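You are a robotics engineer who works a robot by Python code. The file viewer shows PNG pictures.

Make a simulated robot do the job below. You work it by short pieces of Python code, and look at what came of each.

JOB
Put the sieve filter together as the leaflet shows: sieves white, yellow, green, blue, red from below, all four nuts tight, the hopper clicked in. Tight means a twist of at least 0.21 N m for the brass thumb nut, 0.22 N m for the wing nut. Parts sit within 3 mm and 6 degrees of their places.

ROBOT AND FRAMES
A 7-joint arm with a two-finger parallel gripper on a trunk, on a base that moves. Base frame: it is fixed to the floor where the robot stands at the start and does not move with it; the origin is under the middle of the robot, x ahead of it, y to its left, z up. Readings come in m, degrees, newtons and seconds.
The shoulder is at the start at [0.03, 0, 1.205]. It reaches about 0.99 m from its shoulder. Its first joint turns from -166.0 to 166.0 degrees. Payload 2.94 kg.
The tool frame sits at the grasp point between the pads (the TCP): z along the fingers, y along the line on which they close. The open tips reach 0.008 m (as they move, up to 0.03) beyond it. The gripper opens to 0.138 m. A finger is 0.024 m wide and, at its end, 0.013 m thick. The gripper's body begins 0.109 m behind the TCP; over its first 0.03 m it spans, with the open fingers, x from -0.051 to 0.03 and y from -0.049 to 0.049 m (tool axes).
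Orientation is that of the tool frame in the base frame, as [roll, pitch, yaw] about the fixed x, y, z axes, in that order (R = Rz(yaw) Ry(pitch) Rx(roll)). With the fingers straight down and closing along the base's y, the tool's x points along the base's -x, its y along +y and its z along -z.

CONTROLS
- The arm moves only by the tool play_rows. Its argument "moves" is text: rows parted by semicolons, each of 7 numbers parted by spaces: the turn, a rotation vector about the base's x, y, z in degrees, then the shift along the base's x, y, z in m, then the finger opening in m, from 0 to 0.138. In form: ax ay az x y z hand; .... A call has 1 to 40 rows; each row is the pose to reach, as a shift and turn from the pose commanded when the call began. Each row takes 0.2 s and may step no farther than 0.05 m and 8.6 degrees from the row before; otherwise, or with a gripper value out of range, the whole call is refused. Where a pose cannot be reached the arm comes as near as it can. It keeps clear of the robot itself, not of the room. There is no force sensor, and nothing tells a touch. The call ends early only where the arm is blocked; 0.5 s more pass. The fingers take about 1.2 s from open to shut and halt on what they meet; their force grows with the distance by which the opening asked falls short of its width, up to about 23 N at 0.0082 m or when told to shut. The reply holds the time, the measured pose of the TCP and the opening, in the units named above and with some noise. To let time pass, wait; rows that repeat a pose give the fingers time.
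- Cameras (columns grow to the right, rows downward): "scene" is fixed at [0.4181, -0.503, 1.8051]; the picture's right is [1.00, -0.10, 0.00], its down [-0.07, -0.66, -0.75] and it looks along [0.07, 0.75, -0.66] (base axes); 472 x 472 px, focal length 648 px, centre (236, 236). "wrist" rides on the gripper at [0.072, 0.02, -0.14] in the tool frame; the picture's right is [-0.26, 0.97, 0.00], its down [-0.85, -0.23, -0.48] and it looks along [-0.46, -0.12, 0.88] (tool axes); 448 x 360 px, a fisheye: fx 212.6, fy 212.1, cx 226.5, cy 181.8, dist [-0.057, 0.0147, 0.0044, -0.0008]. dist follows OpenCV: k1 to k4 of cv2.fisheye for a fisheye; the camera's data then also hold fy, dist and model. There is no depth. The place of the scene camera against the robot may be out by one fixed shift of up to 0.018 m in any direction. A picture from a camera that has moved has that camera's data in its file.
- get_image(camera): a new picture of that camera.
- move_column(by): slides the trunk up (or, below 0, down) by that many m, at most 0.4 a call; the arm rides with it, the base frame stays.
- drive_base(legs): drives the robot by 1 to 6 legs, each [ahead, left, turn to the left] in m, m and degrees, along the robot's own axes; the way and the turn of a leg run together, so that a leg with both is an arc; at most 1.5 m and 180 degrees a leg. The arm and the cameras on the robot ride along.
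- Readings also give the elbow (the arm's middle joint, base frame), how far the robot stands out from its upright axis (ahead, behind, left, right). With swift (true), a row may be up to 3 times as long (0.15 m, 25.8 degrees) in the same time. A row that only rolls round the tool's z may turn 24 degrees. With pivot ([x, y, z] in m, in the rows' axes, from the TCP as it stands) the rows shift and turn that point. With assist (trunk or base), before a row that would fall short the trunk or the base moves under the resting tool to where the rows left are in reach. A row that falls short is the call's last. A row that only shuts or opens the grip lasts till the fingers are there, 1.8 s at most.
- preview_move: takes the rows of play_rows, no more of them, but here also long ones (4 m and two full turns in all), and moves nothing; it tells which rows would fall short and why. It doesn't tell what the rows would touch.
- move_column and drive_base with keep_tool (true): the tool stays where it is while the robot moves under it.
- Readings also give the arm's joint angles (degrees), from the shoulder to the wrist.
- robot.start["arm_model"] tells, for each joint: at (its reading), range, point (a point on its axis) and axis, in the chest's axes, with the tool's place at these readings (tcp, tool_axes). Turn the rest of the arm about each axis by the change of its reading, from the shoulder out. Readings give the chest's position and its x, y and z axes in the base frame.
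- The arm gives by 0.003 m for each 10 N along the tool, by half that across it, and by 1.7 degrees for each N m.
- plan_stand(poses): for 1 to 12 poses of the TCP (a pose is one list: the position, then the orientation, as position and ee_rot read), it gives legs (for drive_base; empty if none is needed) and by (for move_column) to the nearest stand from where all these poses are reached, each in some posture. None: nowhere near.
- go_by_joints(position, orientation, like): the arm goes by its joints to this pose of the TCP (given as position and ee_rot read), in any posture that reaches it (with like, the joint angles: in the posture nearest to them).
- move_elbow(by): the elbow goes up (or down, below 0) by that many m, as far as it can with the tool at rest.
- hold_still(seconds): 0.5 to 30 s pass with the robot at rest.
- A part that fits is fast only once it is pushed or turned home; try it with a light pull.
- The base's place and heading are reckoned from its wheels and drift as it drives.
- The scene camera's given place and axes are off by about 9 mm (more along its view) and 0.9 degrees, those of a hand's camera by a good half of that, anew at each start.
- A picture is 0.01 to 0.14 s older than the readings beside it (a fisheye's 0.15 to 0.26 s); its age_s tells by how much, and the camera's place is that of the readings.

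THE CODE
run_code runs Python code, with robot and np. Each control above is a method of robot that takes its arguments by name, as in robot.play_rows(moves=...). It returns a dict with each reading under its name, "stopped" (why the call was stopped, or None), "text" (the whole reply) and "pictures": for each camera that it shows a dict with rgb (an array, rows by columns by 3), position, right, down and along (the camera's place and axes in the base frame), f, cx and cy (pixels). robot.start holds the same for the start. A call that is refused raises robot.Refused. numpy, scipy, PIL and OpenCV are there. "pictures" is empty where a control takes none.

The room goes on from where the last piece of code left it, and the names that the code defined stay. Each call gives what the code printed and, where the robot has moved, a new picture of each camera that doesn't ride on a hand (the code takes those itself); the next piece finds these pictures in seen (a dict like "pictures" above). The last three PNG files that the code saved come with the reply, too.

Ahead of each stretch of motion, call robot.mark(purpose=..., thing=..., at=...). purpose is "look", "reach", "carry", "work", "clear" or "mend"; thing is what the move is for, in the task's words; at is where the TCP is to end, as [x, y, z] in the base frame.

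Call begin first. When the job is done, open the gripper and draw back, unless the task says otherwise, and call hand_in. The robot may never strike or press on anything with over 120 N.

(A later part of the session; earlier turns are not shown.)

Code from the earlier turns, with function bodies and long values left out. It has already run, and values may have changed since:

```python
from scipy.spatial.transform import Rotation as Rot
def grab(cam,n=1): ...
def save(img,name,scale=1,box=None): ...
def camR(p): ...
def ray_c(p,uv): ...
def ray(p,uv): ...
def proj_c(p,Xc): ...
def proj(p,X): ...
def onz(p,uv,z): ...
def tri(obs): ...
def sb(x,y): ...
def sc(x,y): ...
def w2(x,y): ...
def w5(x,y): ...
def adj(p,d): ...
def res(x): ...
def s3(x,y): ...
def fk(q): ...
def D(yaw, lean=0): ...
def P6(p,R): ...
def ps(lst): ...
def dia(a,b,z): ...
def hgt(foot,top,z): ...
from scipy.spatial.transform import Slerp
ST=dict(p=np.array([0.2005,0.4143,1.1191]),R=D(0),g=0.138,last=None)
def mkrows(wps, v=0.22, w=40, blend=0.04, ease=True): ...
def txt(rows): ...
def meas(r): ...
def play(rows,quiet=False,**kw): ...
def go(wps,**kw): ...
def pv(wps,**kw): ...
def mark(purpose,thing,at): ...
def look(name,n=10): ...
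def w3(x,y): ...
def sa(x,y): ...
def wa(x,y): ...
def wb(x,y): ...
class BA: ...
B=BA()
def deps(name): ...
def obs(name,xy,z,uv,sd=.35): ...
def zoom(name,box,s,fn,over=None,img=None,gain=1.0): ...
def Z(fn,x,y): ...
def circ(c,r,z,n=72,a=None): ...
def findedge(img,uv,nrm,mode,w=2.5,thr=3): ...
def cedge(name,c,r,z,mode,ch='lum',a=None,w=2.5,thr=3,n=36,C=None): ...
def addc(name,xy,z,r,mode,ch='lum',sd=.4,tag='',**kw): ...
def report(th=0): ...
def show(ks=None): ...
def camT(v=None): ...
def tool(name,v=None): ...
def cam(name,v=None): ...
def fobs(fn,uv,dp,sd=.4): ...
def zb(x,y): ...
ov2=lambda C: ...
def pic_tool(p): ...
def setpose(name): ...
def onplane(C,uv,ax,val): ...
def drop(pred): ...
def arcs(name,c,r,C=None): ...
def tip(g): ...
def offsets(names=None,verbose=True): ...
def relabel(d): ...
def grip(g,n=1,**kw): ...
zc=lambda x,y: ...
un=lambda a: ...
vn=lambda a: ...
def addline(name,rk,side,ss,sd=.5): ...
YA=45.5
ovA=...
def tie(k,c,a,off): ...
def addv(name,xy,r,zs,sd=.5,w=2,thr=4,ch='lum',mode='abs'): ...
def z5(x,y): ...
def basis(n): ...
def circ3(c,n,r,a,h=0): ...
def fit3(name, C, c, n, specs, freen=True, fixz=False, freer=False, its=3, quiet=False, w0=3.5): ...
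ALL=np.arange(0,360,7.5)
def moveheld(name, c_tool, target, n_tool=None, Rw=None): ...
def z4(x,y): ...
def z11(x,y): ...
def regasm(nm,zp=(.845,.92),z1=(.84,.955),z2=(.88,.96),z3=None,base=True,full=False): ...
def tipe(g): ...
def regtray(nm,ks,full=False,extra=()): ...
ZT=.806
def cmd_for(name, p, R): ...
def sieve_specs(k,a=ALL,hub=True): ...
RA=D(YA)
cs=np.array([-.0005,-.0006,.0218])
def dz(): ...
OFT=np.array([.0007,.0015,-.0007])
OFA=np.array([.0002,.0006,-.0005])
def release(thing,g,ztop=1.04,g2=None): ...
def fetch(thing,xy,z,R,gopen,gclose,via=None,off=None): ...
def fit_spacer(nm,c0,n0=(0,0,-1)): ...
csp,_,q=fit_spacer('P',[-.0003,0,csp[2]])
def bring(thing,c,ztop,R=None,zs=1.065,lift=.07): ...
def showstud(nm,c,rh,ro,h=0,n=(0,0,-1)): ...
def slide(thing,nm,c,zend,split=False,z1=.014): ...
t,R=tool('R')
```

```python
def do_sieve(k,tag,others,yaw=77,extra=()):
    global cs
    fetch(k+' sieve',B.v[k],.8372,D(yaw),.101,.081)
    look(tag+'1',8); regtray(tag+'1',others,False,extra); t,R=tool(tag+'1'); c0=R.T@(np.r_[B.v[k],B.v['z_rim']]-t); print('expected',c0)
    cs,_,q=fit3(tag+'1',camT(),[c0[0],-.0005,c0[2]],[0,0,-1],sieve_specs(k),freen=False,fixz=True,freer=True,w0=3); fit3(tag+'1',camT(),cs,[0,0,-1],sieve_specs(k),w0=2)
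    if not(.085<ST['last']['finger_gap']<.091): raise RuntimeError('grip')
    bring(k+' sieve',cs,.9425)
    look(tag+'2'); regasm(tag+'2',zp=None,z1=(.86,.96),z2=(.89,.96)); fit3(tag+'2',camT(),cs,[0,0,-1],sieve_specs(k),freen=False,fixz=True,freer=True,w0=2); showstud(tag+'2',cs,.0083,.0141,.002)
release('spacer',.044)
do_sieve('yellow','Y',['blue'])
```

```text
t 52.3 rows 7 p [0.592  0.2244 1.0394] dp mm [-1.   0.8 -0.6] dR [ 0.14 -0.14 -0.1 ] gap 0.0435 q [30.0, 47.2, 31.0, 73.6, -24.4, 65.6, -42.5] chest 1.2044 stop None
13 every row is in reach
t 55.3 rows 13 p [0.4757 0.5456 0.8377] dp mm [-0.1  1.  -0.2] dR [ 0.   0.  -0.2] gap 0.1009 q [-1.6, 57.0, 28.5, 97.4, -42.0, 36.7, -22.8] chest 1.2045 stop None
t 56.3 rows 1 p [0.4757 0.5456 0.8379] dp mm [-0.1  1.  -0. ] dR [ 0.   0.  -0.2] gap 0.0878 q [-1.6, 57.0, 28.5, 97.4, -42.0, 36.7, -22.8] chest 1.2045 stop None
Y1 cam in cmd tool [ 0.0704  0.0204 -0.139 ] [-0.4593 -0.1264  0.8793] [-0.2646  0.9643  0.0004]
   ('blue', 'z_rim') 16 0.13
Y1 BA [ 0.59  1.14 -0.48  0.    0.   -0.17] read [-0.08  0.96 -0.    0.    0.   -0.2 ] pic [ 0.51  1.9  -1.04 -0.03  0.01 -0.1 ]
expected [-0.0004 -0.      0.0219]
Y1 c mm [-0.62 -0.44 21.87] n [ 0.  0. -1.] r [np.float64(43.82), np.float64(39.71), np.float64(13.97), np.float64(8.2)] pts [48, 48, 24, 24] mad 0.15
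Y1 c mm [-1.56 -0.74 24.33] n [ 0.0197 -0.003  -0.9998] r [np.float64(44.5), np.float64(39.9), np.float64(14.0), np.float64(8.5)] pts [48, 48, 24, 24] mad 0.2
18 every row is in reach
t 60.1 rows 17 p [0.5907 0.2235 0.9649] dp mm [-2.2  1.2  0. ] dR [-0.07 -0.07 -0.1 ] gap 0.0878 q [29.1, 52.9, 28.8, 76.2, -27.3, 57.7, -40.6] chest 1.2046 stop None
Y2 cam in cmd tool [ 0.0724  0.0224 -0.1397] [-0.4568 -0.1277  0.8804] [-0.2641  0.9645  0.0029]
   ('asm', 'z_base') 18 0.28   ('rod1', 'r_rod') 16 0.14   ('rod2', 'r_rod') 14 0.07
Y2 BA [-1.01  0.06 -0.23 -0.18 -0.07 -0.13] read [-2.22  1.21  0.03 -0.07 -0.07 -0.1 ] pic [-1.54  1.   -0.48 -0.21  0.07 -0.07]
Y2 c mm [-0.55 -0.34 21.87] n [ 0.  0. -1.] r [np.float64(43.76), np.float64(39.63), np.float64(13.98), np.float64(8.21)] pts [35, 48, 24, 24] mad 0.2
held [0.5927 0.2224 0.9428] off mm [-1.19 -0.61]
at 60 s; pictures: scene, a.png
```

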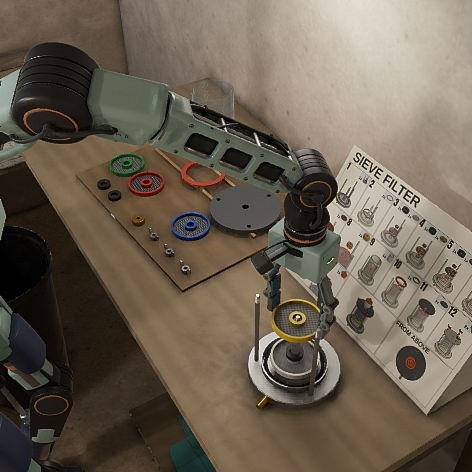

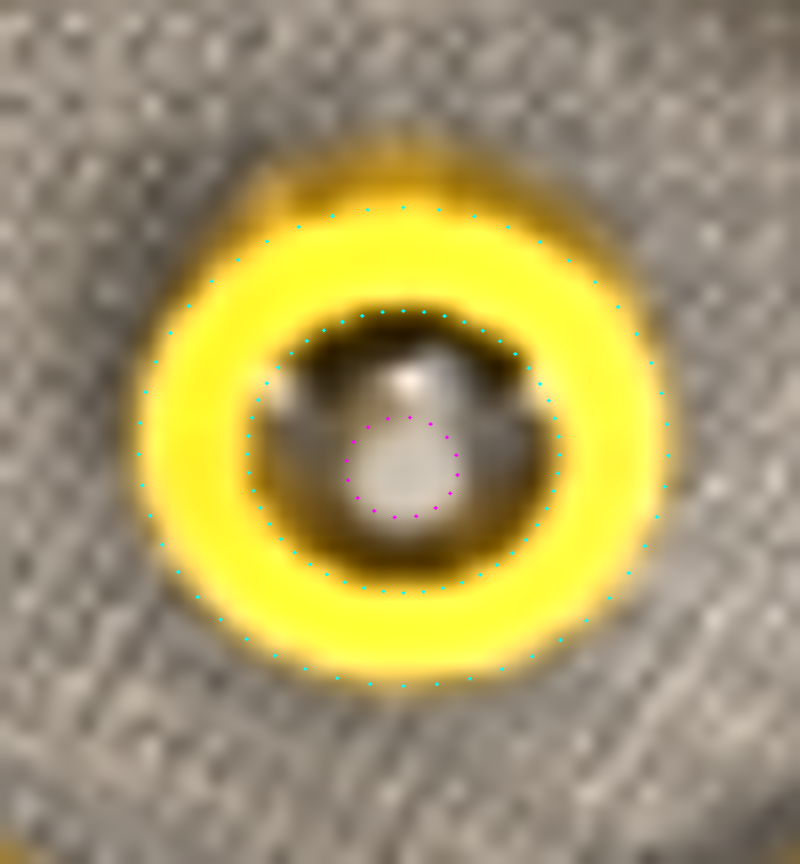

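```python
slide('yellow sieve','Y2',cs,.8600,split=True)
def seated(nm,c,zp=(.895,.918)):
    look(nm,6); regasm(nm,zp=zp,z1=(.87,.95),z2=(.90,.95)); t,R=tool(nm); print('top',t+R@c)
    zoom(nm,(120,50,340,270),4,'a.png',gain=1.3)
seated('Y3',cs); c2,n2,q=fit3('Y3',camT(),cs,[0,0,-1],sieve_specs('yellow',np.r_[-110:111:7.5],hub=False),freen=False,fixz=True,freer=True,w0=2.5)
```

```text
t 61.1 rows 3 p [0.5935 0.223  0.9499] dp mm [-0.6  0.1 -1. ] dR [-0.14 -0.   -0.1 ] gap 0.0878 q [28.6, 54.3, 28.3, 75.9, -27.7, 56.6, -40.3] chest 1.2046 stop None
t 62.5 rows 6 p [0.5933 0.2213 0.8851] dp mm [-0.8 -1.6  3. ] dR [-0.07  0.07 -0.1 ] gap 0.0878 q [28.0, 61.0, 27.2, 75.1, -31.0, 51.3, -38.6] chest 1.2051 stop None
Y3 cam in cmd tool [ 0.0731  0.022  -0.1429] [-0.4561 -0.1258  0.881 ] [-0.2631  0.9648  0.0015]
   ('asm', 'z_base') 18 0.24   ('asm', 'r_post') 14 0.26   ('rod1', 'r_rod') 16 0.07   ('rod2', 'r_rod') 16 0.08
Y3 BA [-0.86 -0.8   2.89 -0.2   0.17 -0.07] read [-0.81 -1.6   3.   -0.07  0.07 -0.1 ] pic [-2.03  0.32  2.59 -0.18  0.17 -0.01]
top [0.5939 0.2222 0.8631]
Y3 c mm [-0.58 -0.36 21.87] n [ 0.  0. -1.] r [np.float64(43.79), np.float64(39.62)] pts [20, 30] mad 0.14
at 63 s; pictures: scene, a.png
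```

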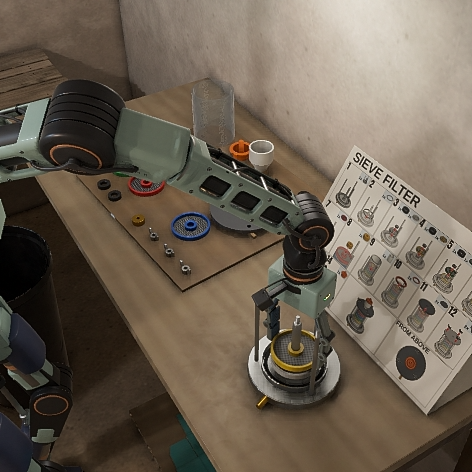

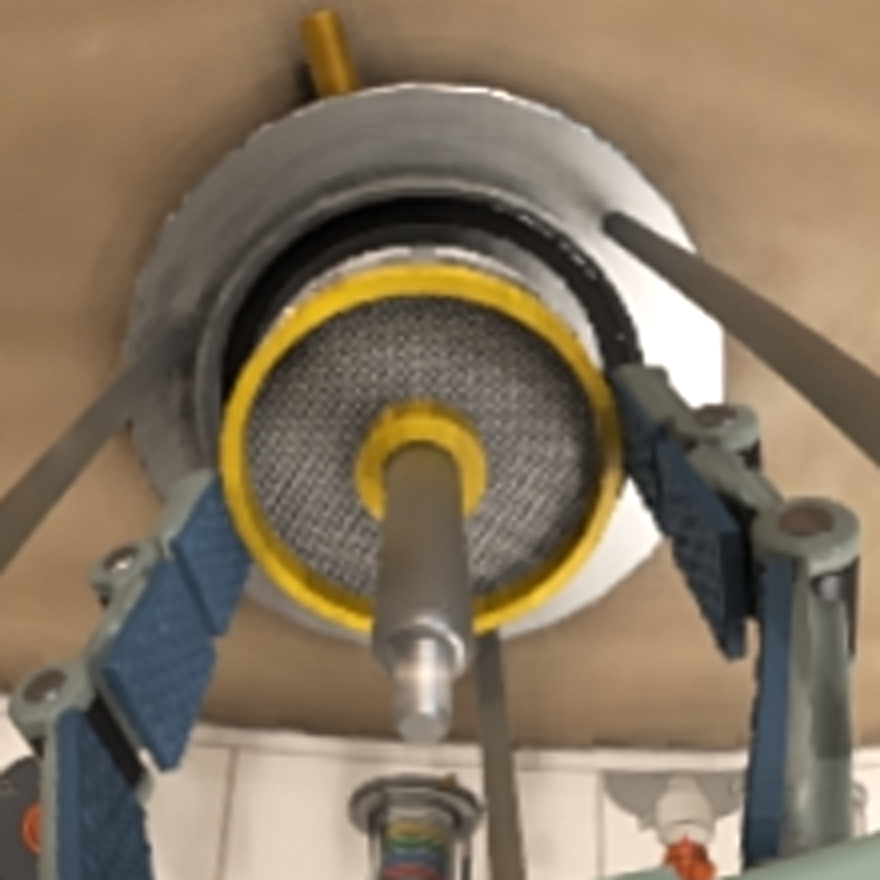

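```python
OFA=np.array([-.0004,-.0002,-.0005])
def do_spacer(k,tag,others,extra=(),yaw=72):
    global csp
    fetch('spacer',B.v[k],.8415,D(yaw),.046,.024,off=np.array([-.0005,.0013,0]))
    look(tag+'1',10); regtray(tag+'1',others,False,extra); t,R=tool(tag+'1'); c0=R.T@(np.r_[B.v[k],B.v['z_sp']]-t); print('expected',c0)
    csp,_,q=fit_spacer(tag+'1',[c0[0],-.0005,c0[2]])
    if not(.028<ST['last']['finger_gap']<.034): raise RuntimeError('grip')
    bring('spacer',csp,.943)
    look(tag+'2'); regasm(tag+'2',zp=None,z1=(.88,.96),z2=(.90,.96)); fit_spacer(tag+'2',csp); showstud(tag+'2',csp,.0095,.0158)
def fit_spacer(nm,c0,n0=(0,0,-1)):
    return fit3(nm,camT(),c0,n0,[(.0096,0,'rise','lum',ALL),(.0158,0,'rise','r',np.r_[135:226:7.5])],freen=False,fixz=True,freer=True,w0=2.5)
release('yellow sieve',.100)
do_spacer('sp2','S2',['red','green'])
```

```text
t 64.6 rows 7 p [0.5942 0.2234 1.0408] dp mm [0.1 0.5 0.8] dR [-0.21  0.07 -0.1 ] gap 0.0999 q [29.9, 47.4, 31.1, 73.1, -24.7, 66.1, -42.4] chest 1.2057 stop None
20 every row is in reach
t 68.8 rows 19 p [0.2491 0.7654 0.8408] dp mm [-1.9  0.1 -0.7] dR [-0.19  0.06 -0.2 ] gap 0.0452 q [-37.7, 54.4, 28.1, 103.1, -43.5, 33.9, 21.5] chest 1.2059 stop None
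t 69.9 rows 1 p [0.2487 0.7652 0.8408] dp mm [-2.3 -0.1 -0.7] dR [-0.19  0.06 -0.2 ] gap 0.0312 q [-37.7, 54.4, 28.1, 103.2, -43.5, 33.8, 21.6] chest 1.2059 stop None
S21 cam in cmd tool [ 0.0727  0.0212 -0.1403] [-0.4583 -0.1276  0.8796] [-0.2648  0.9642  0.0019]
   ('red', 'z_rim') 19 0.18   ('green', 'z_rim') 11 0.07
S21 BA [-1.24 -0.22  0.23 -0.09 -0.03 -0.2 ] read [-2.29 -0.07 -0.7  -0.19  0.06 -0.2 ] pic [-0.66 -0.25  0.21 -0.11 -0.04 -0.11]
expected [-0.0017 -0.0002  0.0275]
S21 c mm [-1.65 -0.54 27.54] n [ 0.  0. -1.] r [np.float64(9.55), np.float64(15.9)] pts [43, 13] mad 0.15
24 every row is in reach
t 74.7 rows 22 p [0.593  0.2224 0.9695] dp mm [ 0.3 -0.  -1.5] dR [-0.14 -0.14 -0.1 ] gap 0.0312 q [29.3, 52.5, 29.3, 76.0, -27.2, 58.1, -40.6] chest 1.2054 stop None
S22 cam in cmd tool [ 0.0722  0.0222 -0.1391] [-0.4603 -0.1277  0.8785] [-0.2631  0.9647  0.0023]
   ('asm', 'z_base') 18 0.18   ('rod1', 'r_rod') 14 0.13   ('rod2', 'r_rod') 14 0.05
S22 BA [ 1.    0.46 -1.19 -0.16 -0.2  -0.06] read [ 0.28 -0.02 -1.54 -0.14 -0.14 -0.1 ] pic [-0.85  1.38 -0.86 -0.07 -0.11 -0.01]
S22 c mm [-1.45 -0.47 27.54] n [ 0.  0. -1.] r [np.float64(9.62), np.float64(16.12)] pts [31, 13] mad 0.19
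held [0.5954 0.2236 0.9423] off mm [1.5  0.58]
at 75 s; pictures: scene, a.png
```

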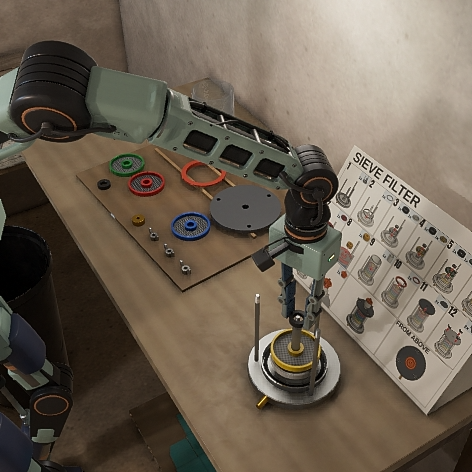

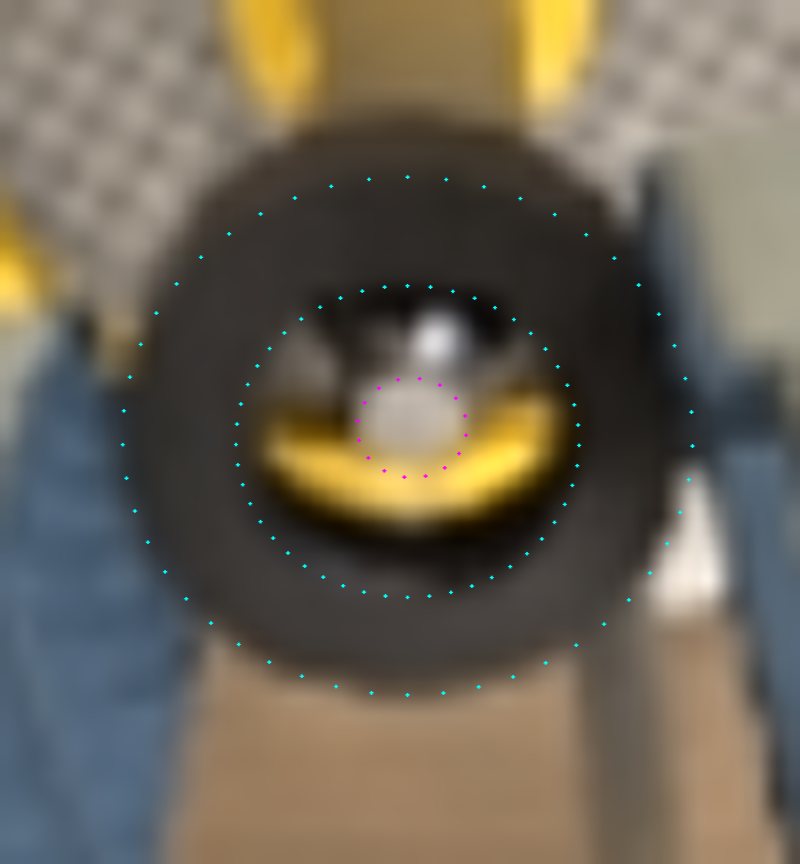

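```python
slide('spacer','S22',csp,.8728); seated('S23',csp,zp=(.9,.92))
OFA=np.array([0,0,-.0006]); OFT=np.array([-.0003,.0008,-.0003])
if -1.5<dz()<4:
    release('spacer',.044)
    do_sieve('green','Gr',['red'])
```

```text
t 76.5 rows 7 p [0.593  0.2227 0.9015] dp mm [ 1.8  0.9 -0. ] dR [-0.07 -0.21 -0.1 ] gap 0.0312 q [28.0, 58.5, 26.6, 76.5, -29.1, 51.4, -39.6] chest 1.2054 stop None
S23 cam in cmd tool [ 0.0712  0.0213 -0.1396] [-0.464  -0.1265  0.8768] [-0.2629  0.9649  0.0001]
   ('asm', 'z_base') 18 0.41   ('asm', 'r_post') 10 0.22   ('rod1', 'r_rod') 16 0.15   ('rod2', 'r_rod') 16 0.05
S23 BA [ 0.52  0.15 -0.01  0.02 -0.31 -0.03] read [ 1.78  0.86 -0.03 -0.07 -0.21 -0.1 ] pic [ 0.73  2.   -0.07  0.15 -0.23  0.  ]
top [0.5934 0.2228 0.874 ]
t 78.4 rows 6 p [0.5914 0.2234 1.039 ] dp mm [ 0.2  1.6 -1. ] dR [ 0.21  0.07 -0.2 ] gap 0.0439 q [29.6, 46.9, 30.0, 73.9, -23.6, 65.3, -42.9] chest 1.2054 stop None
22 every row is in reach
t 83.1 rows 21 p [0.2758 0.8877 0.8378] dp mm [-2.  -0.9  0.3] dR [0.02 0.1  0.  ] gap 0.1002 q [-45.4, 67.9, 31.4, 72.1, -38.7, 50.5, 8.5] chest 1.2053 stop None
t 84.1 rows 1 p [0.2757 0.8878 0.8377] dp mm [-2.1 -0.8  0.2] dR [0.02 0.1  0.  ] gap 0.0882 q [-45.4, 67.9, 31.3, 72.2, -38.7, 50.4, 8.6] chest 1.2053 stop None
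Gr1 cam in cmd tool [ 0.0717  0.0218 -0.1417] [-0.4588 -0.1256  0.8796] [-0.263   0.9648  0.0005]
   ('red', 'z_rim') 24 0.33
Gr1 BA [-2.16  0.12  1.56 -0.09 -0.02 -0.04] read [-2.08 -0.77  0.2   0.02  0.1   0.  ] pic [-1.33  0.94  1.61 -0.06  0.02 -0.01]
expected [-0.0011 -0.0016  0.0235]
Gr1 c mm [-0.98 -0.53 23.51] n [ 0.  0. -1.] r [np.float64(44.34), np.float64(39.8), np.float64(14.09), np.float64(8.34)] pts [48, 40, 24, 24] mad 0.13
Gr1 c mm [-1.36 -0.66 24.55] n [ 0.0134  0.0013 -0.9999] r [np.float64(44.5), np.float64(39.9), np.float64(14.0), np.float64(8.5)] pts [48, 40, 24, 24] mad 0.13
26 every row is in reach
t 89.3 rows 24 p [0.5928 0.2236 0.9671] dp mm [-0.   0.9  0.5] dR [-0.07 -0.07 -0.3 ] gap 0.0882 q [28.7, 52.7, 28.3, 75.9, -26.4, 57.8, -40.8] chest 1.2053 stop None
Gr2 cam in cmd tool [ 0.0712  0.0218 -0.1394] [-0.4589 -0.1275  0.8793] [-0.2672  0.9637  0.0004]
   ('asm', 'z_base') 18 0.19   ('rod1', 'r_rod') 16 0.13   ('rod2', 'r_rod') 12 0.13
Gr2 BA [-0.41 -0.22 -0.12 -0.09 -0.05 -0.33] read [-0.    0.91  0.49 -0.07 -0.07 -0.3 ] pic [-0.11  1.65 -0.66 -0.02  0.03 -0.25]
Gr2 c mm [-0.99 -0.46 23.51] n [ 0.  0. -1.] r [np.float64(44.18), np.float64(39.76), np.float64(14.07), np.float64(8.23)] pts [43, 43, 24, 24] mad 0.16
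held [0.5935 0.2228 0.943 ] off mm [-0.39 -0.26]
at 89 s; pictures: scene, a.png
```

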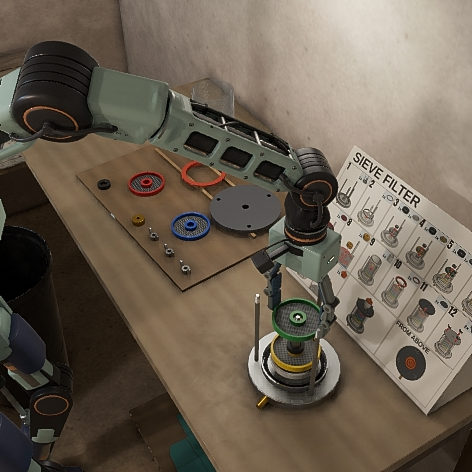

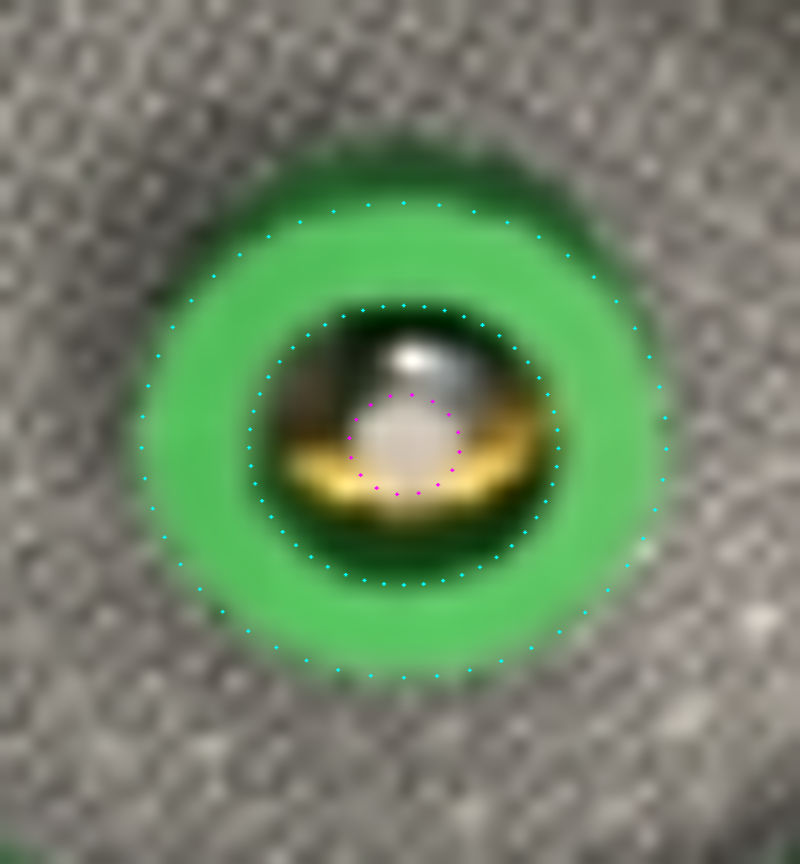

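```python
slide('green sieve','Gr2',cs,.8835); seated('Gr3',cs,zp=None)
if -1.5<dz()<4:
    release('green sieve',.100)
    do_spacer('sp1','S3',['red'])
```

```text
t 90.7 rows 6 p [0.5929 0.2232 0.9074] dp mm [-0.3  0.2  0.3] dR [ 0.   0.  -0.4] gap 0.0882 q [27.3, 58.0, 25.9, 75.9, -28.0, 52.4, -39.8] chest 1.2053 stop None
Gr3 cam in cmd tool [ 0.0718  0.0224 -0.1409] [-0.4576 -0.128   0.8798] [-0.2688  0.9632  0.0002]
   ('asm', 'z_base') 18 0.32   ('rod1', 'r_rod') 16 0.09   ('rod2', 'r_rod') 16 0.05
Gr3 BA [ 0.06 -0.04  0.53 -0.07  0.05 -0.4 ] read [-0.29  0.24  0.27  0.    0.   -0.4 ] pic [-0.99  1.51  0.73 -0.05  0.09 -0.35]
top [0.5943 0.2232 0.8842]
t 92.8 rows 6 p [0.5938 0.225  1.0409] dp mm [0.6 2.  0.9] dR [ 0.07 -0.07 -0.4 ] gap 0.0999 q [28.6, 47.0, 29.0, 73.0, -23.0, 65.7, -43.0] chest 1.2053 stop None
21 every row is in reach
t 97.1 rows 20 p [0.224  0.8121 0.8398] dp mm [ 0.8 -0.9 -1.7] dR [ 0.06  0.19 -0.2 ] gap 0.0457 q [-44.0, 56.9, 28.0, 96.7, -40.4, 37.0, 22.8] chest 1.2034 stop None
t 98.2 rows 1 p [0.224  0.812  0.8402] dp mm [ 0.8 -1.  -1.3] dR [ 0.06  0.19 -0.2 ] gap 0.0311 q [-44.0, 56.8, 28.0, 96.7, -40.5, 36.9, 22.9] chest 1.2034 stop None
S31 cam in cmd tool [ 0.0723  0.0198 -0.1386] [-0.4592 -0.1251  0.8795] [-0.2667  0.9638 -0.0022]
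   ('red', 'z_rim') 19 0.25
S31 BA [ 0.05 -0.93 -1.39  0.06  0.13 -0.26] read [ 0.79 -1.01 -1.3   0.06  0.19 -0.2 ] pic [ 0.39 -0.01 -1.47  0.03  0.15 -0.22]
expected [-0.0019  0.0012  0.0259]
S31 c mm [-1.7  -0.54 25.93] n [ 0.  0. -1.] r [np.float64(9.63), np.float64(15.81)] pts [36, 13] mad 0.16
25 every row is in reach
t 103.2 rows 23 p [0.593  0.2215 0.9694] dp mm [ 0.7 -0.7 -0.1] dR [ 0.07 -0.21 -0.1 ] gap 0.0311 q [28.0, 52.1, 26.7, 75.9, -24.6, 57.6, -42.3] chest 1.2037 stop None
S32 cam in cmd tool [ 0.0722  0.0188 -0.1402] [-0.4626 -0.1264  0.8776] [-0.2628  0.9649  0.0005]
   ('asm', 'z_base') 18 0.39   ('rod1', 'r_rod') 16 0.08   ('rod2', 'r_rod') 14 0.06
S32 BA [ 0.73 -0.92  0.07  0.08 -0.13 -0.05] read [ 0.71 -0.69 -0.13  0.07 -0.21 -0.1 ] pic [ 1.7  -0.6   0.41  0.08 -0.16  0.01]
S32 c mm [-1.41 -0.64 25.93] n [ 0.  0. -1.] r [np.float64(9.73), np.float64(16.01)] pts [29, 11] mad 0.12
held [0.5947 0.2221 0.9437] off mm [ 0.79 -0.89]
at 103 s; pictures: scene, a.png
```

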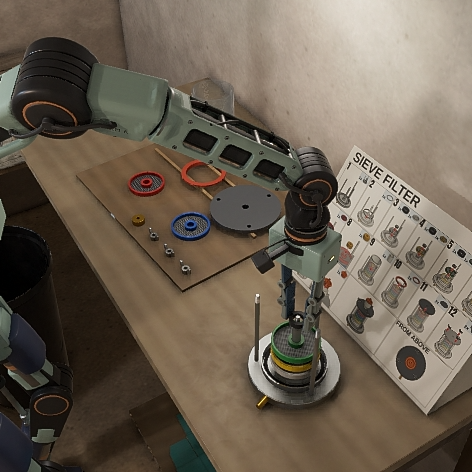

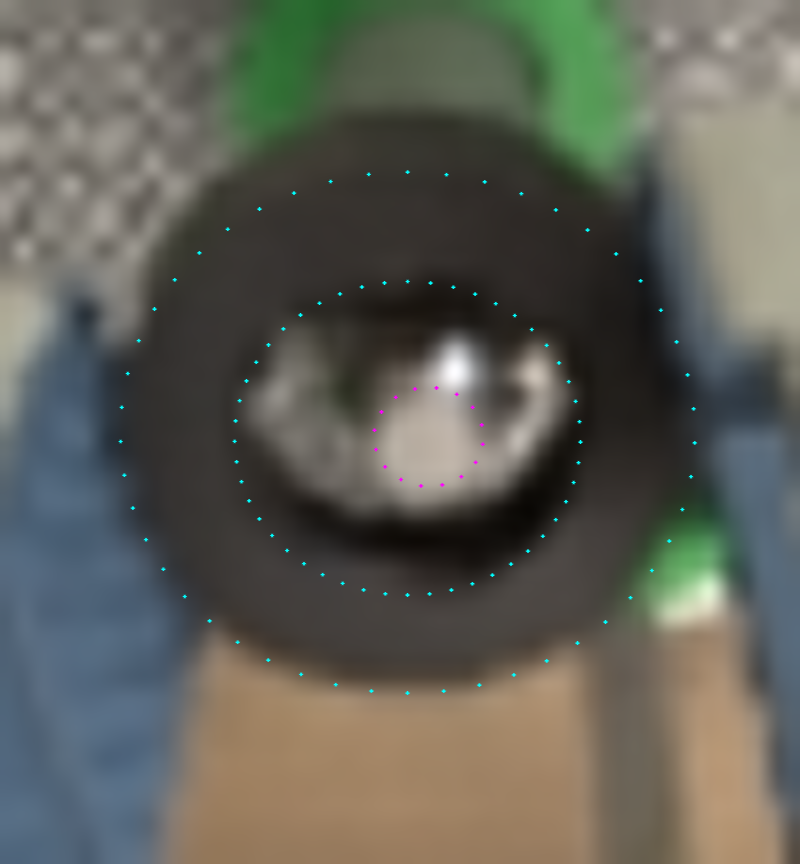

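```python
slide('spacer','S32',csp,.8950); seated('S33',csp,zp=None)
if -1.5<dz()<4:
    release('spacer',.044)
    OFT=np.array([0,.0006,-.0005])
    do_sieve('blue','Bl',['red'],yaw=YA,extra=[('gasket','z_ga','r_ga','fall','red')])
```

```text
t 104.7 rows 6 p [0.5918 0.2239 0.9212] dp mm [0.3 0.8 0.3] dR [ 0.   -0.14 -0.1 ] gap 0.0311 q [27.0, 56.1, 24.9, 76.6, -25.9, 52.8, -41.4] chest 1.2038 stop None
S33 cam in cmd tool [ 0.0726  0.0209 -0.1389] [-0.4617 -0.1245  0.8784] [-0.2644  0.9645 -0.0023]
   ('asm', 'z_base') 18 0.35   ('rod1', 'r_rod') 14 0.14   ('rod2', 'r_rod') 16 0.05
S33 BA [ 0.26 -0.62 -0.21 -0.02 -0.07 -0.11] read [ 0.3   0.83  0.35  0.   -0.14 -0.1 ] pic [-0.44  0.63 -0.94  0.17 -0.   -0.08]
top [0.5934 0.2233 0.8947]
t 106.7 rows 6 p [0.5905 0.222  1.0394] dp mm [-1.  -1.1 -0.6] dR [ 0.07 -0.21 -0.1 ] gap 0.0443 q [29.3, 46.6, 29.3, 74.1, -22.9, 65.0, -43.3] chest 1.203 stop None
16 every row is in reach
t 110.1 rows 15 p [0.4267 0.6297 0.8372] dp mm [-0.1 -1.7 -0.5] dR [-0.14 -0.28 -0.4 ] gap 0.1008 q [-18.5, 54.6, 20.5, 98.0, -31.9, 33.2, 13.2] chest 1.2036 stop None
t 111.3 rows 1 p [0.4268 0.6301 0.8372] dp mm [-0.  -1.3 -0.5] dR [-0.14 -0.42 -0.4 ] gap 0.0873 q [-18.6, 54.6, 20.4, 98.0, -31.9, 33.2, 13.2] chest 1.2036 stop None
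Bl1 cam in cmd tool [ 0.0731  0.0212 -0.1405] [-0.4595 -0.131   0.8784] [-0.2668  0.9638  0.0041]
   ('red', 'z_rim') 24 0.05   ('gasket', 'z_ga') 11 0.40
Bl1 BA [-0.01 -0.46  0.58 -0.1  -0.35 -0.3 ] read [-0.02 -1.27 -0.5  -0.14 -0.42 -0.4 ] pic [-0.46 -0.44  0.59 -0.16 -0.17 -0.23]
expected [-0.0007  0.0009  0.0227]
Bl1 c mm [-0.54 -0.51 22.73] n [ 0.  0. -1.] r [np.float64(44.29), np.float64(39.8), np.float64(14.12), np.float64(8.28)] pts [48, 47, 24, 24] mad 0.19
Bl1 c mm [-1.08 -0.65 24.23] n [ 0.0225  0.0003 -0.9997] r [np.float64(44.5), np.float64(39.9), np.float64(14.0), np.float64(8.5)] pts [48, 47, 24, 24] mad 0.17
20 every row is in reach
t 115.5 rows 19 p [0.5933 0.224  0.9657] dp mm [ 0.2  1.  -0.1] dR [-0.14 -0.28 -0.4 ] gap 0.0873 q [27.4, 52.2, 26.1, 76.0, -24.6, 57.0, -41.8] chest 1.2048 stop None
Bl2 cam in cmd tool [ 0.0717  0.0218 -0.1399] [-0.4598 -0.1313  0.8782] [-0.2682  0.9633  0.0036]
   ('asm', 'z_base') 19 0.21   ('rod1', 'r_rod') 16 0.16   ('rod2', 'r_rod') 14 0.05
Bl2 BA [ 0.92 -0.16 -0.06 -0.24 -0.26 -0.4 ] read [ 0.18  1.01 -0.13 -0.14 -0.28 -0.4 ] pic [ 0.1   0.94 -0.01 -0.12 -0.17 -0.31]
Bl2 c mm [-0.49 -0.4  22.73] n [ 0.  0. -1.] r [np.float64(44.08), np.float64(39.75), np.float64(14.11), np.float64(8.25)] pts [43, 43, 24, 24] mad 0.19
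held [0.5949 0.2228 0.943 ] off mm [ 1.03 -0.26]
at 116 s; pictures: scene, a.png
```

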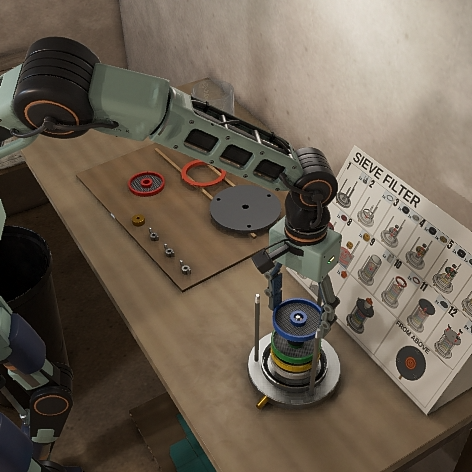

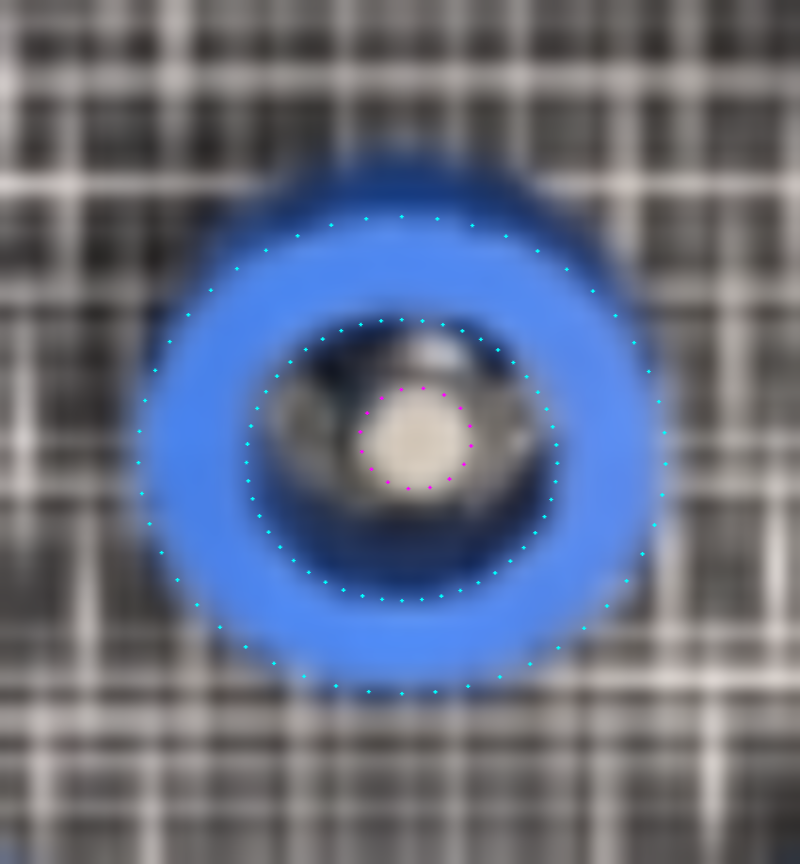

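```python
slide('blue sieve','Bl2',cs,.9055); seated('Bl3',cs,zp=None)
R4=D(40,23)
if -1.5<dz()<4:
    release('blue sieve',.100)
    G4=np.r_[B.v['sp4'],.8115]-R4.apply([.005,0,.0315]); pre=G4+[0,0,.06]
    wp=[([.60,.40,1.05],D(44,8),.08),([.66,.63,.98],D(41,20),.05),(pre,R4,.048)]
    if pv(wp+[(G4,R4)],blend=.07):
        mark('reach','spacer',pre); go(wp,blend=.07,v=.24)
        look('T1'); setpose('T1'); deps('T1'); C=cam('T1'); v=B.v
        zoom('T1',(0,0,448,300),3,'a.png',[proj(C,circ(v['sp4'],.016,v['z_sp'],24)),proj(C,circ(v['lidc'],v['r_lid'][0],v['z_lid']))],gain=1.2)
```

```text
t 116.9 rows 5 p [0.592  0.2232 0.9289] dp mm [-0.1 -0.1  0.6] dR [-0.14 -0.28 -0.4 ] gap 0.0873 q [26.8, 55.3, 24.8, 76.8, -25.6, 53.1, -41.1] chest 1.2048 stop None
Bl3 cam in cmd tool [ 0.072   0.0217 -0.139 ] [-0.4587 -0.1328  0.8786] [-0.2679  0.9635  0.0057]
   ('asm', 'z_base') 18 0.16   ('rod1', 'r_rod') 16 0.09   ('rod2', 'r_rod') 16 0.05
Bl3 BA [ 0.3  -0.19 -0.15 -0.24 -0.21 -0.35] read [-0.1  -0.06  0.61 -0.14 -0.28 -0.4 ] pic [-0.03  0.39 -0.92 -0.25 -0.2  -0.29]
top [0.5932 0.223  0.9054]
t 118.8 rows 6 p [0.5923 0.2233 1.0401] dp mm [0.2 0.  0.1] dR [-0.14 -0.28 -0.4 ] gap 0.1007 q [28.9, 46.5, 29.2, 73.9, -23.1, 64.9, -42.8] chest 1.2052 stop None
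15 every row is in reach
t 122.1 rows 13 p [0.6986 0.7036 0.9045] dp mm [ 2.8 -0.2  2.1] dR [-0.21 -0.04  0.02] gap 0.0477 q [-15.5, 73.2, 25.1, 46.7, -24.5, 41.5, -5.6] chest 1.2053 stop None
T1 cam in cmd tool [ 0.0719  0.0187 -0.1418] [-0.4592 -0.127   0.8792] [-0.2612  0.9652  0.0029]
at 122 s; pictures: scene, a.png
```

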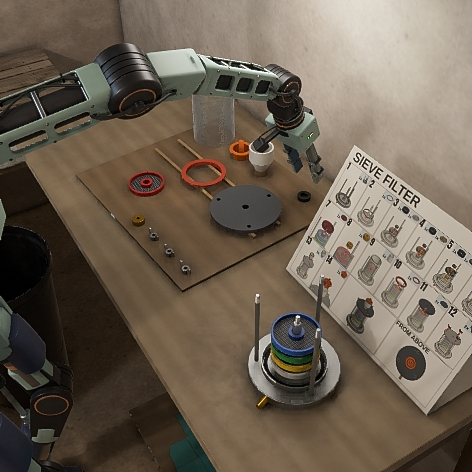

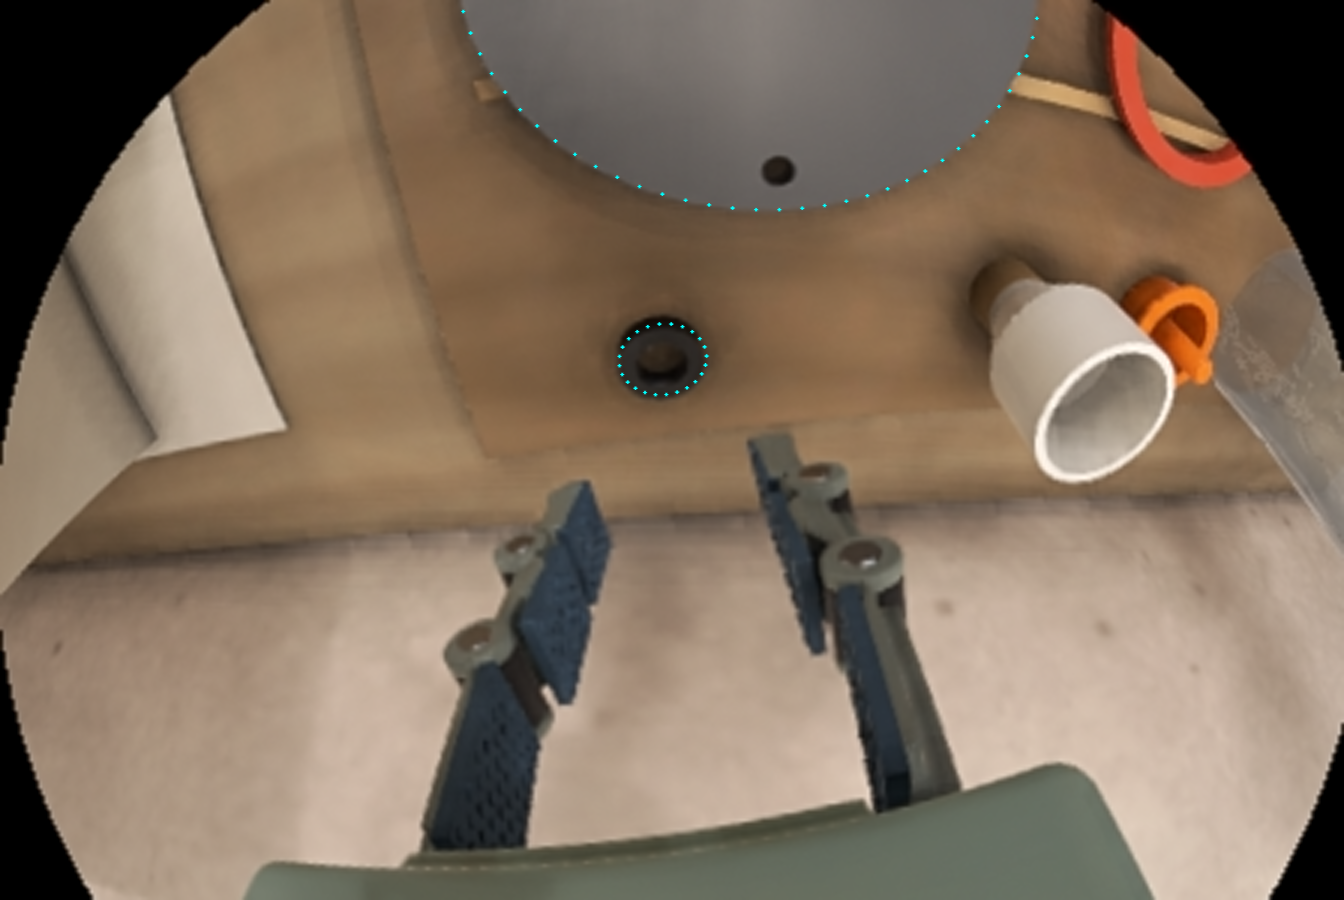

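```python
B.var('r_hop',.0285); B.var('r_lh',.0048); B.var('r_sph',.0096)
for it in range(2):
    addc('T1','lidc','z_lid','r_lid','rise','warm',sd=.5,a=np.arange(-45,125,6),w=3,thr=1.5)
    far,near=arcs('J',B.v['lidc'],.0835); addc('J','lidc','z_lid','r_lid','rise','warm',sd=.6,a=[a for a in far if not 60<a<175],w=2,thr=1.5)
    addc('T1','lidh3','z_lid','r_lh','rise','lum',sd=.5,n=12,w=2)
    addc('T1','gasket','z_ga','r_ga','fall','red',sd=.8,a=np.arange(0,100,8),w=2)
    far,near=arcs('T1',B.v['sp4'],.016); addc('T1','sp4','z_sp','r_spo','rise','r',sd=.6,a=far[::2],w=2); addc('T1','sp4','z_sp','r_sph','rise','lum',sd=.6,n=12,w=2,thr=1.5)
    for nm in('T1','C','A','S0'): addc(nm,'hop','z_hop','r_hop','ridge','b',sd=.6,n=24,w=3.5 if it==0 else 2)
    B.solve()
show(['he','sp4','z_sp','r_sph','hop','z_hop','r_hop','lidc','lid_a','r_lid','z_lid','r_lh','r_pc','asm','z_rim','z_post','z_rod']); offsets(['T1'])
zoom('T1',(310,70,420,170),11,'a.png',[proj(cam('T1'),circ(B.v['hop'],B.v['r_hop'][0],B.v['z_hop']))],gain=1.2)
# lower tip corner 1 mm over the tray; contact line 5 mm behind the pad's middle
corner=R4.apply([.012,0,tipe(.031)]); G4=np.r_[B.v['sp4']-R4.apply([.005,0,tipe(.031)-.003])[:2],ZT+.0012-corner[2]]; print(G4)
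pp,RR=cmd_for('T1',G4,R4); mark('reach','spacer',pp); go([(pp+[0,0,.015],RR,.046,.12),(pp,RR,.046,.05)],blend=0); grip(.024)
look('T2'); setpose('T2'); deps('T2')
for it in range(2):
    addc('T2','lidc','z_lid','r_lid','rise','warm',sd=.5,a=np.arange(-25,85,6),w=3,thr=1.5); addc('T2','hop','z_hop','r_hop','ridge','b',sd=.6,n=24,w=3.5); B.solve(['n_T2'])
t,R=tool('T2'); c0=R.T@(np.r_[B.v['sp4'],B.v['z_sp']]-t); n4=R.T@[0,0,1.]; print(t,c0,n4)
csp,_,q=fit_spacer('T2',[c0[0],-.0005,c0[2]],n4); zoom('T2',(180,100,280,200),10,'b.png',[q],gain=2.2)
```

```text
he [ 0.0009  0.0006 -0.0045 -0.0018  0.003  -0.0063] [0.3 0.2 0.6 0.7 0.7 0.5]
sp4 [0.702  0.7087] [0.6 0.5]
z_sp [0.815] [0.9]
r_sph [0.0093] [0.2]
hop [0.6129 0.819 ] [0.4 0.5]
z_hop [0.8863] [0.7]
r_hop [0.0282] [0.1]
lidc [0.5564 0.6709] [0.4 0.3]
lid_a [0.5236] [2.5]
r_lid [0.083] [0.2]
z_lid [0.8247] [0.8]
r_lh [0.005] [0.1]
r_pc [0.069] [0.1]
asm [0.5932 0.2234] [0.3 0.2]
z_rim [0.8163] [0.7]
z_post [0.9443] [0.9]
z_rod [0.9884] [0.7]
T1 BA [ 1.26 -0.75  1.45 -0.18 -0.03 -0.09] read [ 2.81 -0.2   2.05 -0.21 -0.04  0.02] pic [ 0.95 -1.61  1.84 -0.17 -0.06  0.04]
[0.6963 0.7039 0.8428]
t 123.5 rows 5 p [0.695  0.7051 0.8412] dp mm [-0.1  0.4 -0.2] dR [ 0.22 -0.08 -0.17] gap 0.0456 q [-16.4, 79.8, 24.3, 43.8, -24.6, 37.4, -6.3] chest 1.2053 stop None
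t 124.6 rows 1 p [0.6949 0.7052 0.8412] dp mm [-0.2  0.5 -0.2] dR [ 0.22 -0.08 -0.17] gap 0.0321 q [-16.4, 79.7, 24.3, 43.9, -24.6, 37.4, -6.3] chest 1.2053 stop None
T2 cam in cmd tool [ 0.0725  0.0218 -0.1397] [-0.4599 -0.1251  0.8791] [-0.2631  0.9647 -0.0004]
[0.694  0.7058 0.8406] [ 0.0028 -0.003   0.0266] [-0.3945  0.0033 -0.9189]
T2 c mm [ 0.97 -0.5  27.44] n [-0.3945  0.0033 -0.9189] r [np.float64(9.0), np.float64(15.22)] pts [26, 13] mad 0.13
at 125 s; pictures: scene, a.png, b.png
```

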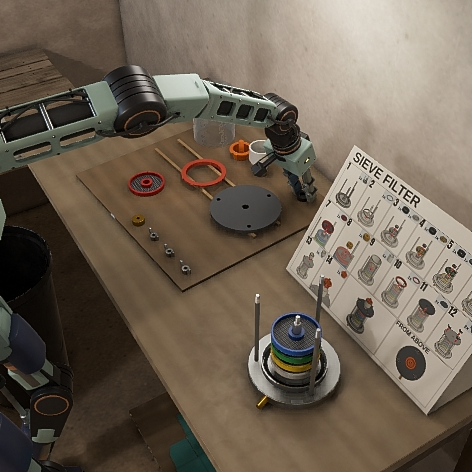

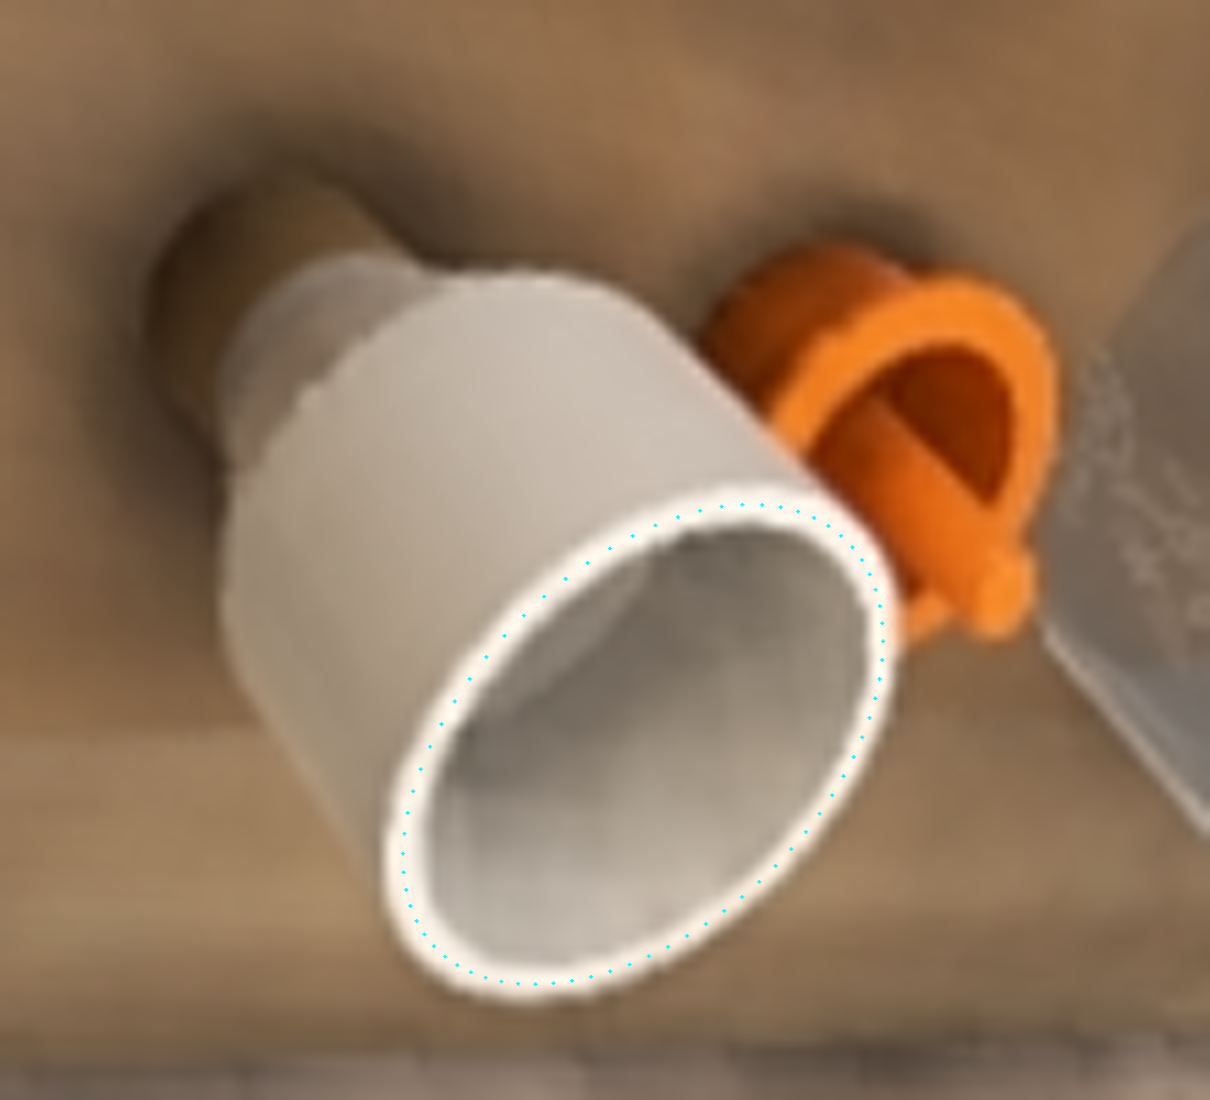

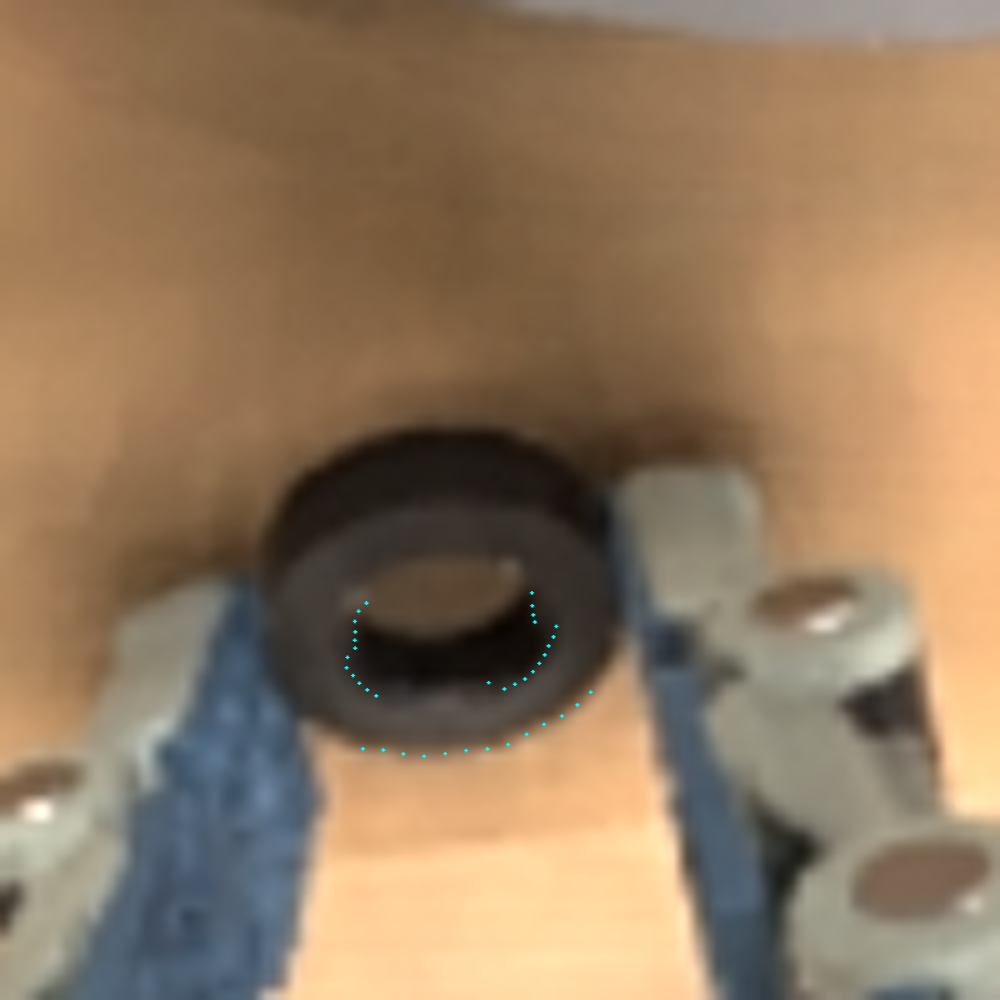

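```python
def fit_sp2(nm,c0,n): return fit3(nm,camT(),c0,n,[(.0160,0,'rise','r',np.r_[130:231:6.]),(.0160,-.0095,'rise','r',np.r_[-55:56:6.])],freen=False,fixz=True,w0=2.5)
csp,_,q=fit_sp2('T2',[.0025,0,.0267],n4)
zoom('T2',(195,130,255,185),15,'b.png',[(q,(255,0,0)),proj(camT(),circ3(csp,n4,.016,ALL)),proj(camT(),circ3(csp,n4,.0095,ALL))],gain=2.2)
RA4=D(YA,23.2)
G=np.r_[B.v['asm'],.9445]-RA4.apply(csp)-OFA; a=ST['p']
wp=[(a+[0,0,.07],None,None,.15),([.62,.52,1.03],D(42,23),None),(np.r_[G[:2],1.065],RA4,None),(G+[0,0,.025],RA4,None,.12),(G,RA4,None,.06)]
if pv(wp,blend=[.04,.08,.03,0]):
    mark('carry','spacer',G); go(wp,blend=[.04,.08,.03,0],v=.24)
    look('T3'); regasm('T3',zp=None,z1=(.86,.96),z2=(.89,.96)); showstud('T3',csp,.0095,.016,n=n4)
    zoom('T3',(60,0,400,280),3,'c.png',ovA(cam('T3')),gain=1.2)
```

```text
T2 c mm [ 1.98 -0.48 26.92] n [-0.3945  0.0033 -0.9189] r [np.float64(16.0), np.float64(16.0)] pts [17, 19] mad 0.12
20 every row is in reach
t 128.8 rows 19 p [0.5859 0.2185 0.9696] dp mm [-0.8  1.  -1. ] dR [-0.06 -0.2   0.02] gap 0.0321 q [51.1, 52.2, 43.3, 91.1, -18.4, 37.7, -55.3] chest 1.2053 stop None
T3 cam in cmd tool [ 0.0717  0.0216 -0.1393] [-0.4614 -0.1267  0.8782] [-0.261   0.9653  0.0022]
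   ('asm', 'z_base') 16 0.49   ('rod1', 'r_rod') 14 0.06   ('rod2', 'r_rod') 14 0.21
T3 BA [-0.76 -0.66 -0.5  -0.05 -0.2  -0.02] read [-0.82  0.99 -1.02 -0.06 -0.2   0.02] pic [ 0.05  1.61 -0.12 -0.07 -0.17  0.06]
held [0.5926 0.2228 0.9446] off mm [-0.67 -0.68]
at 129 s; pictures: scene, b.png, a.png, c.png
```

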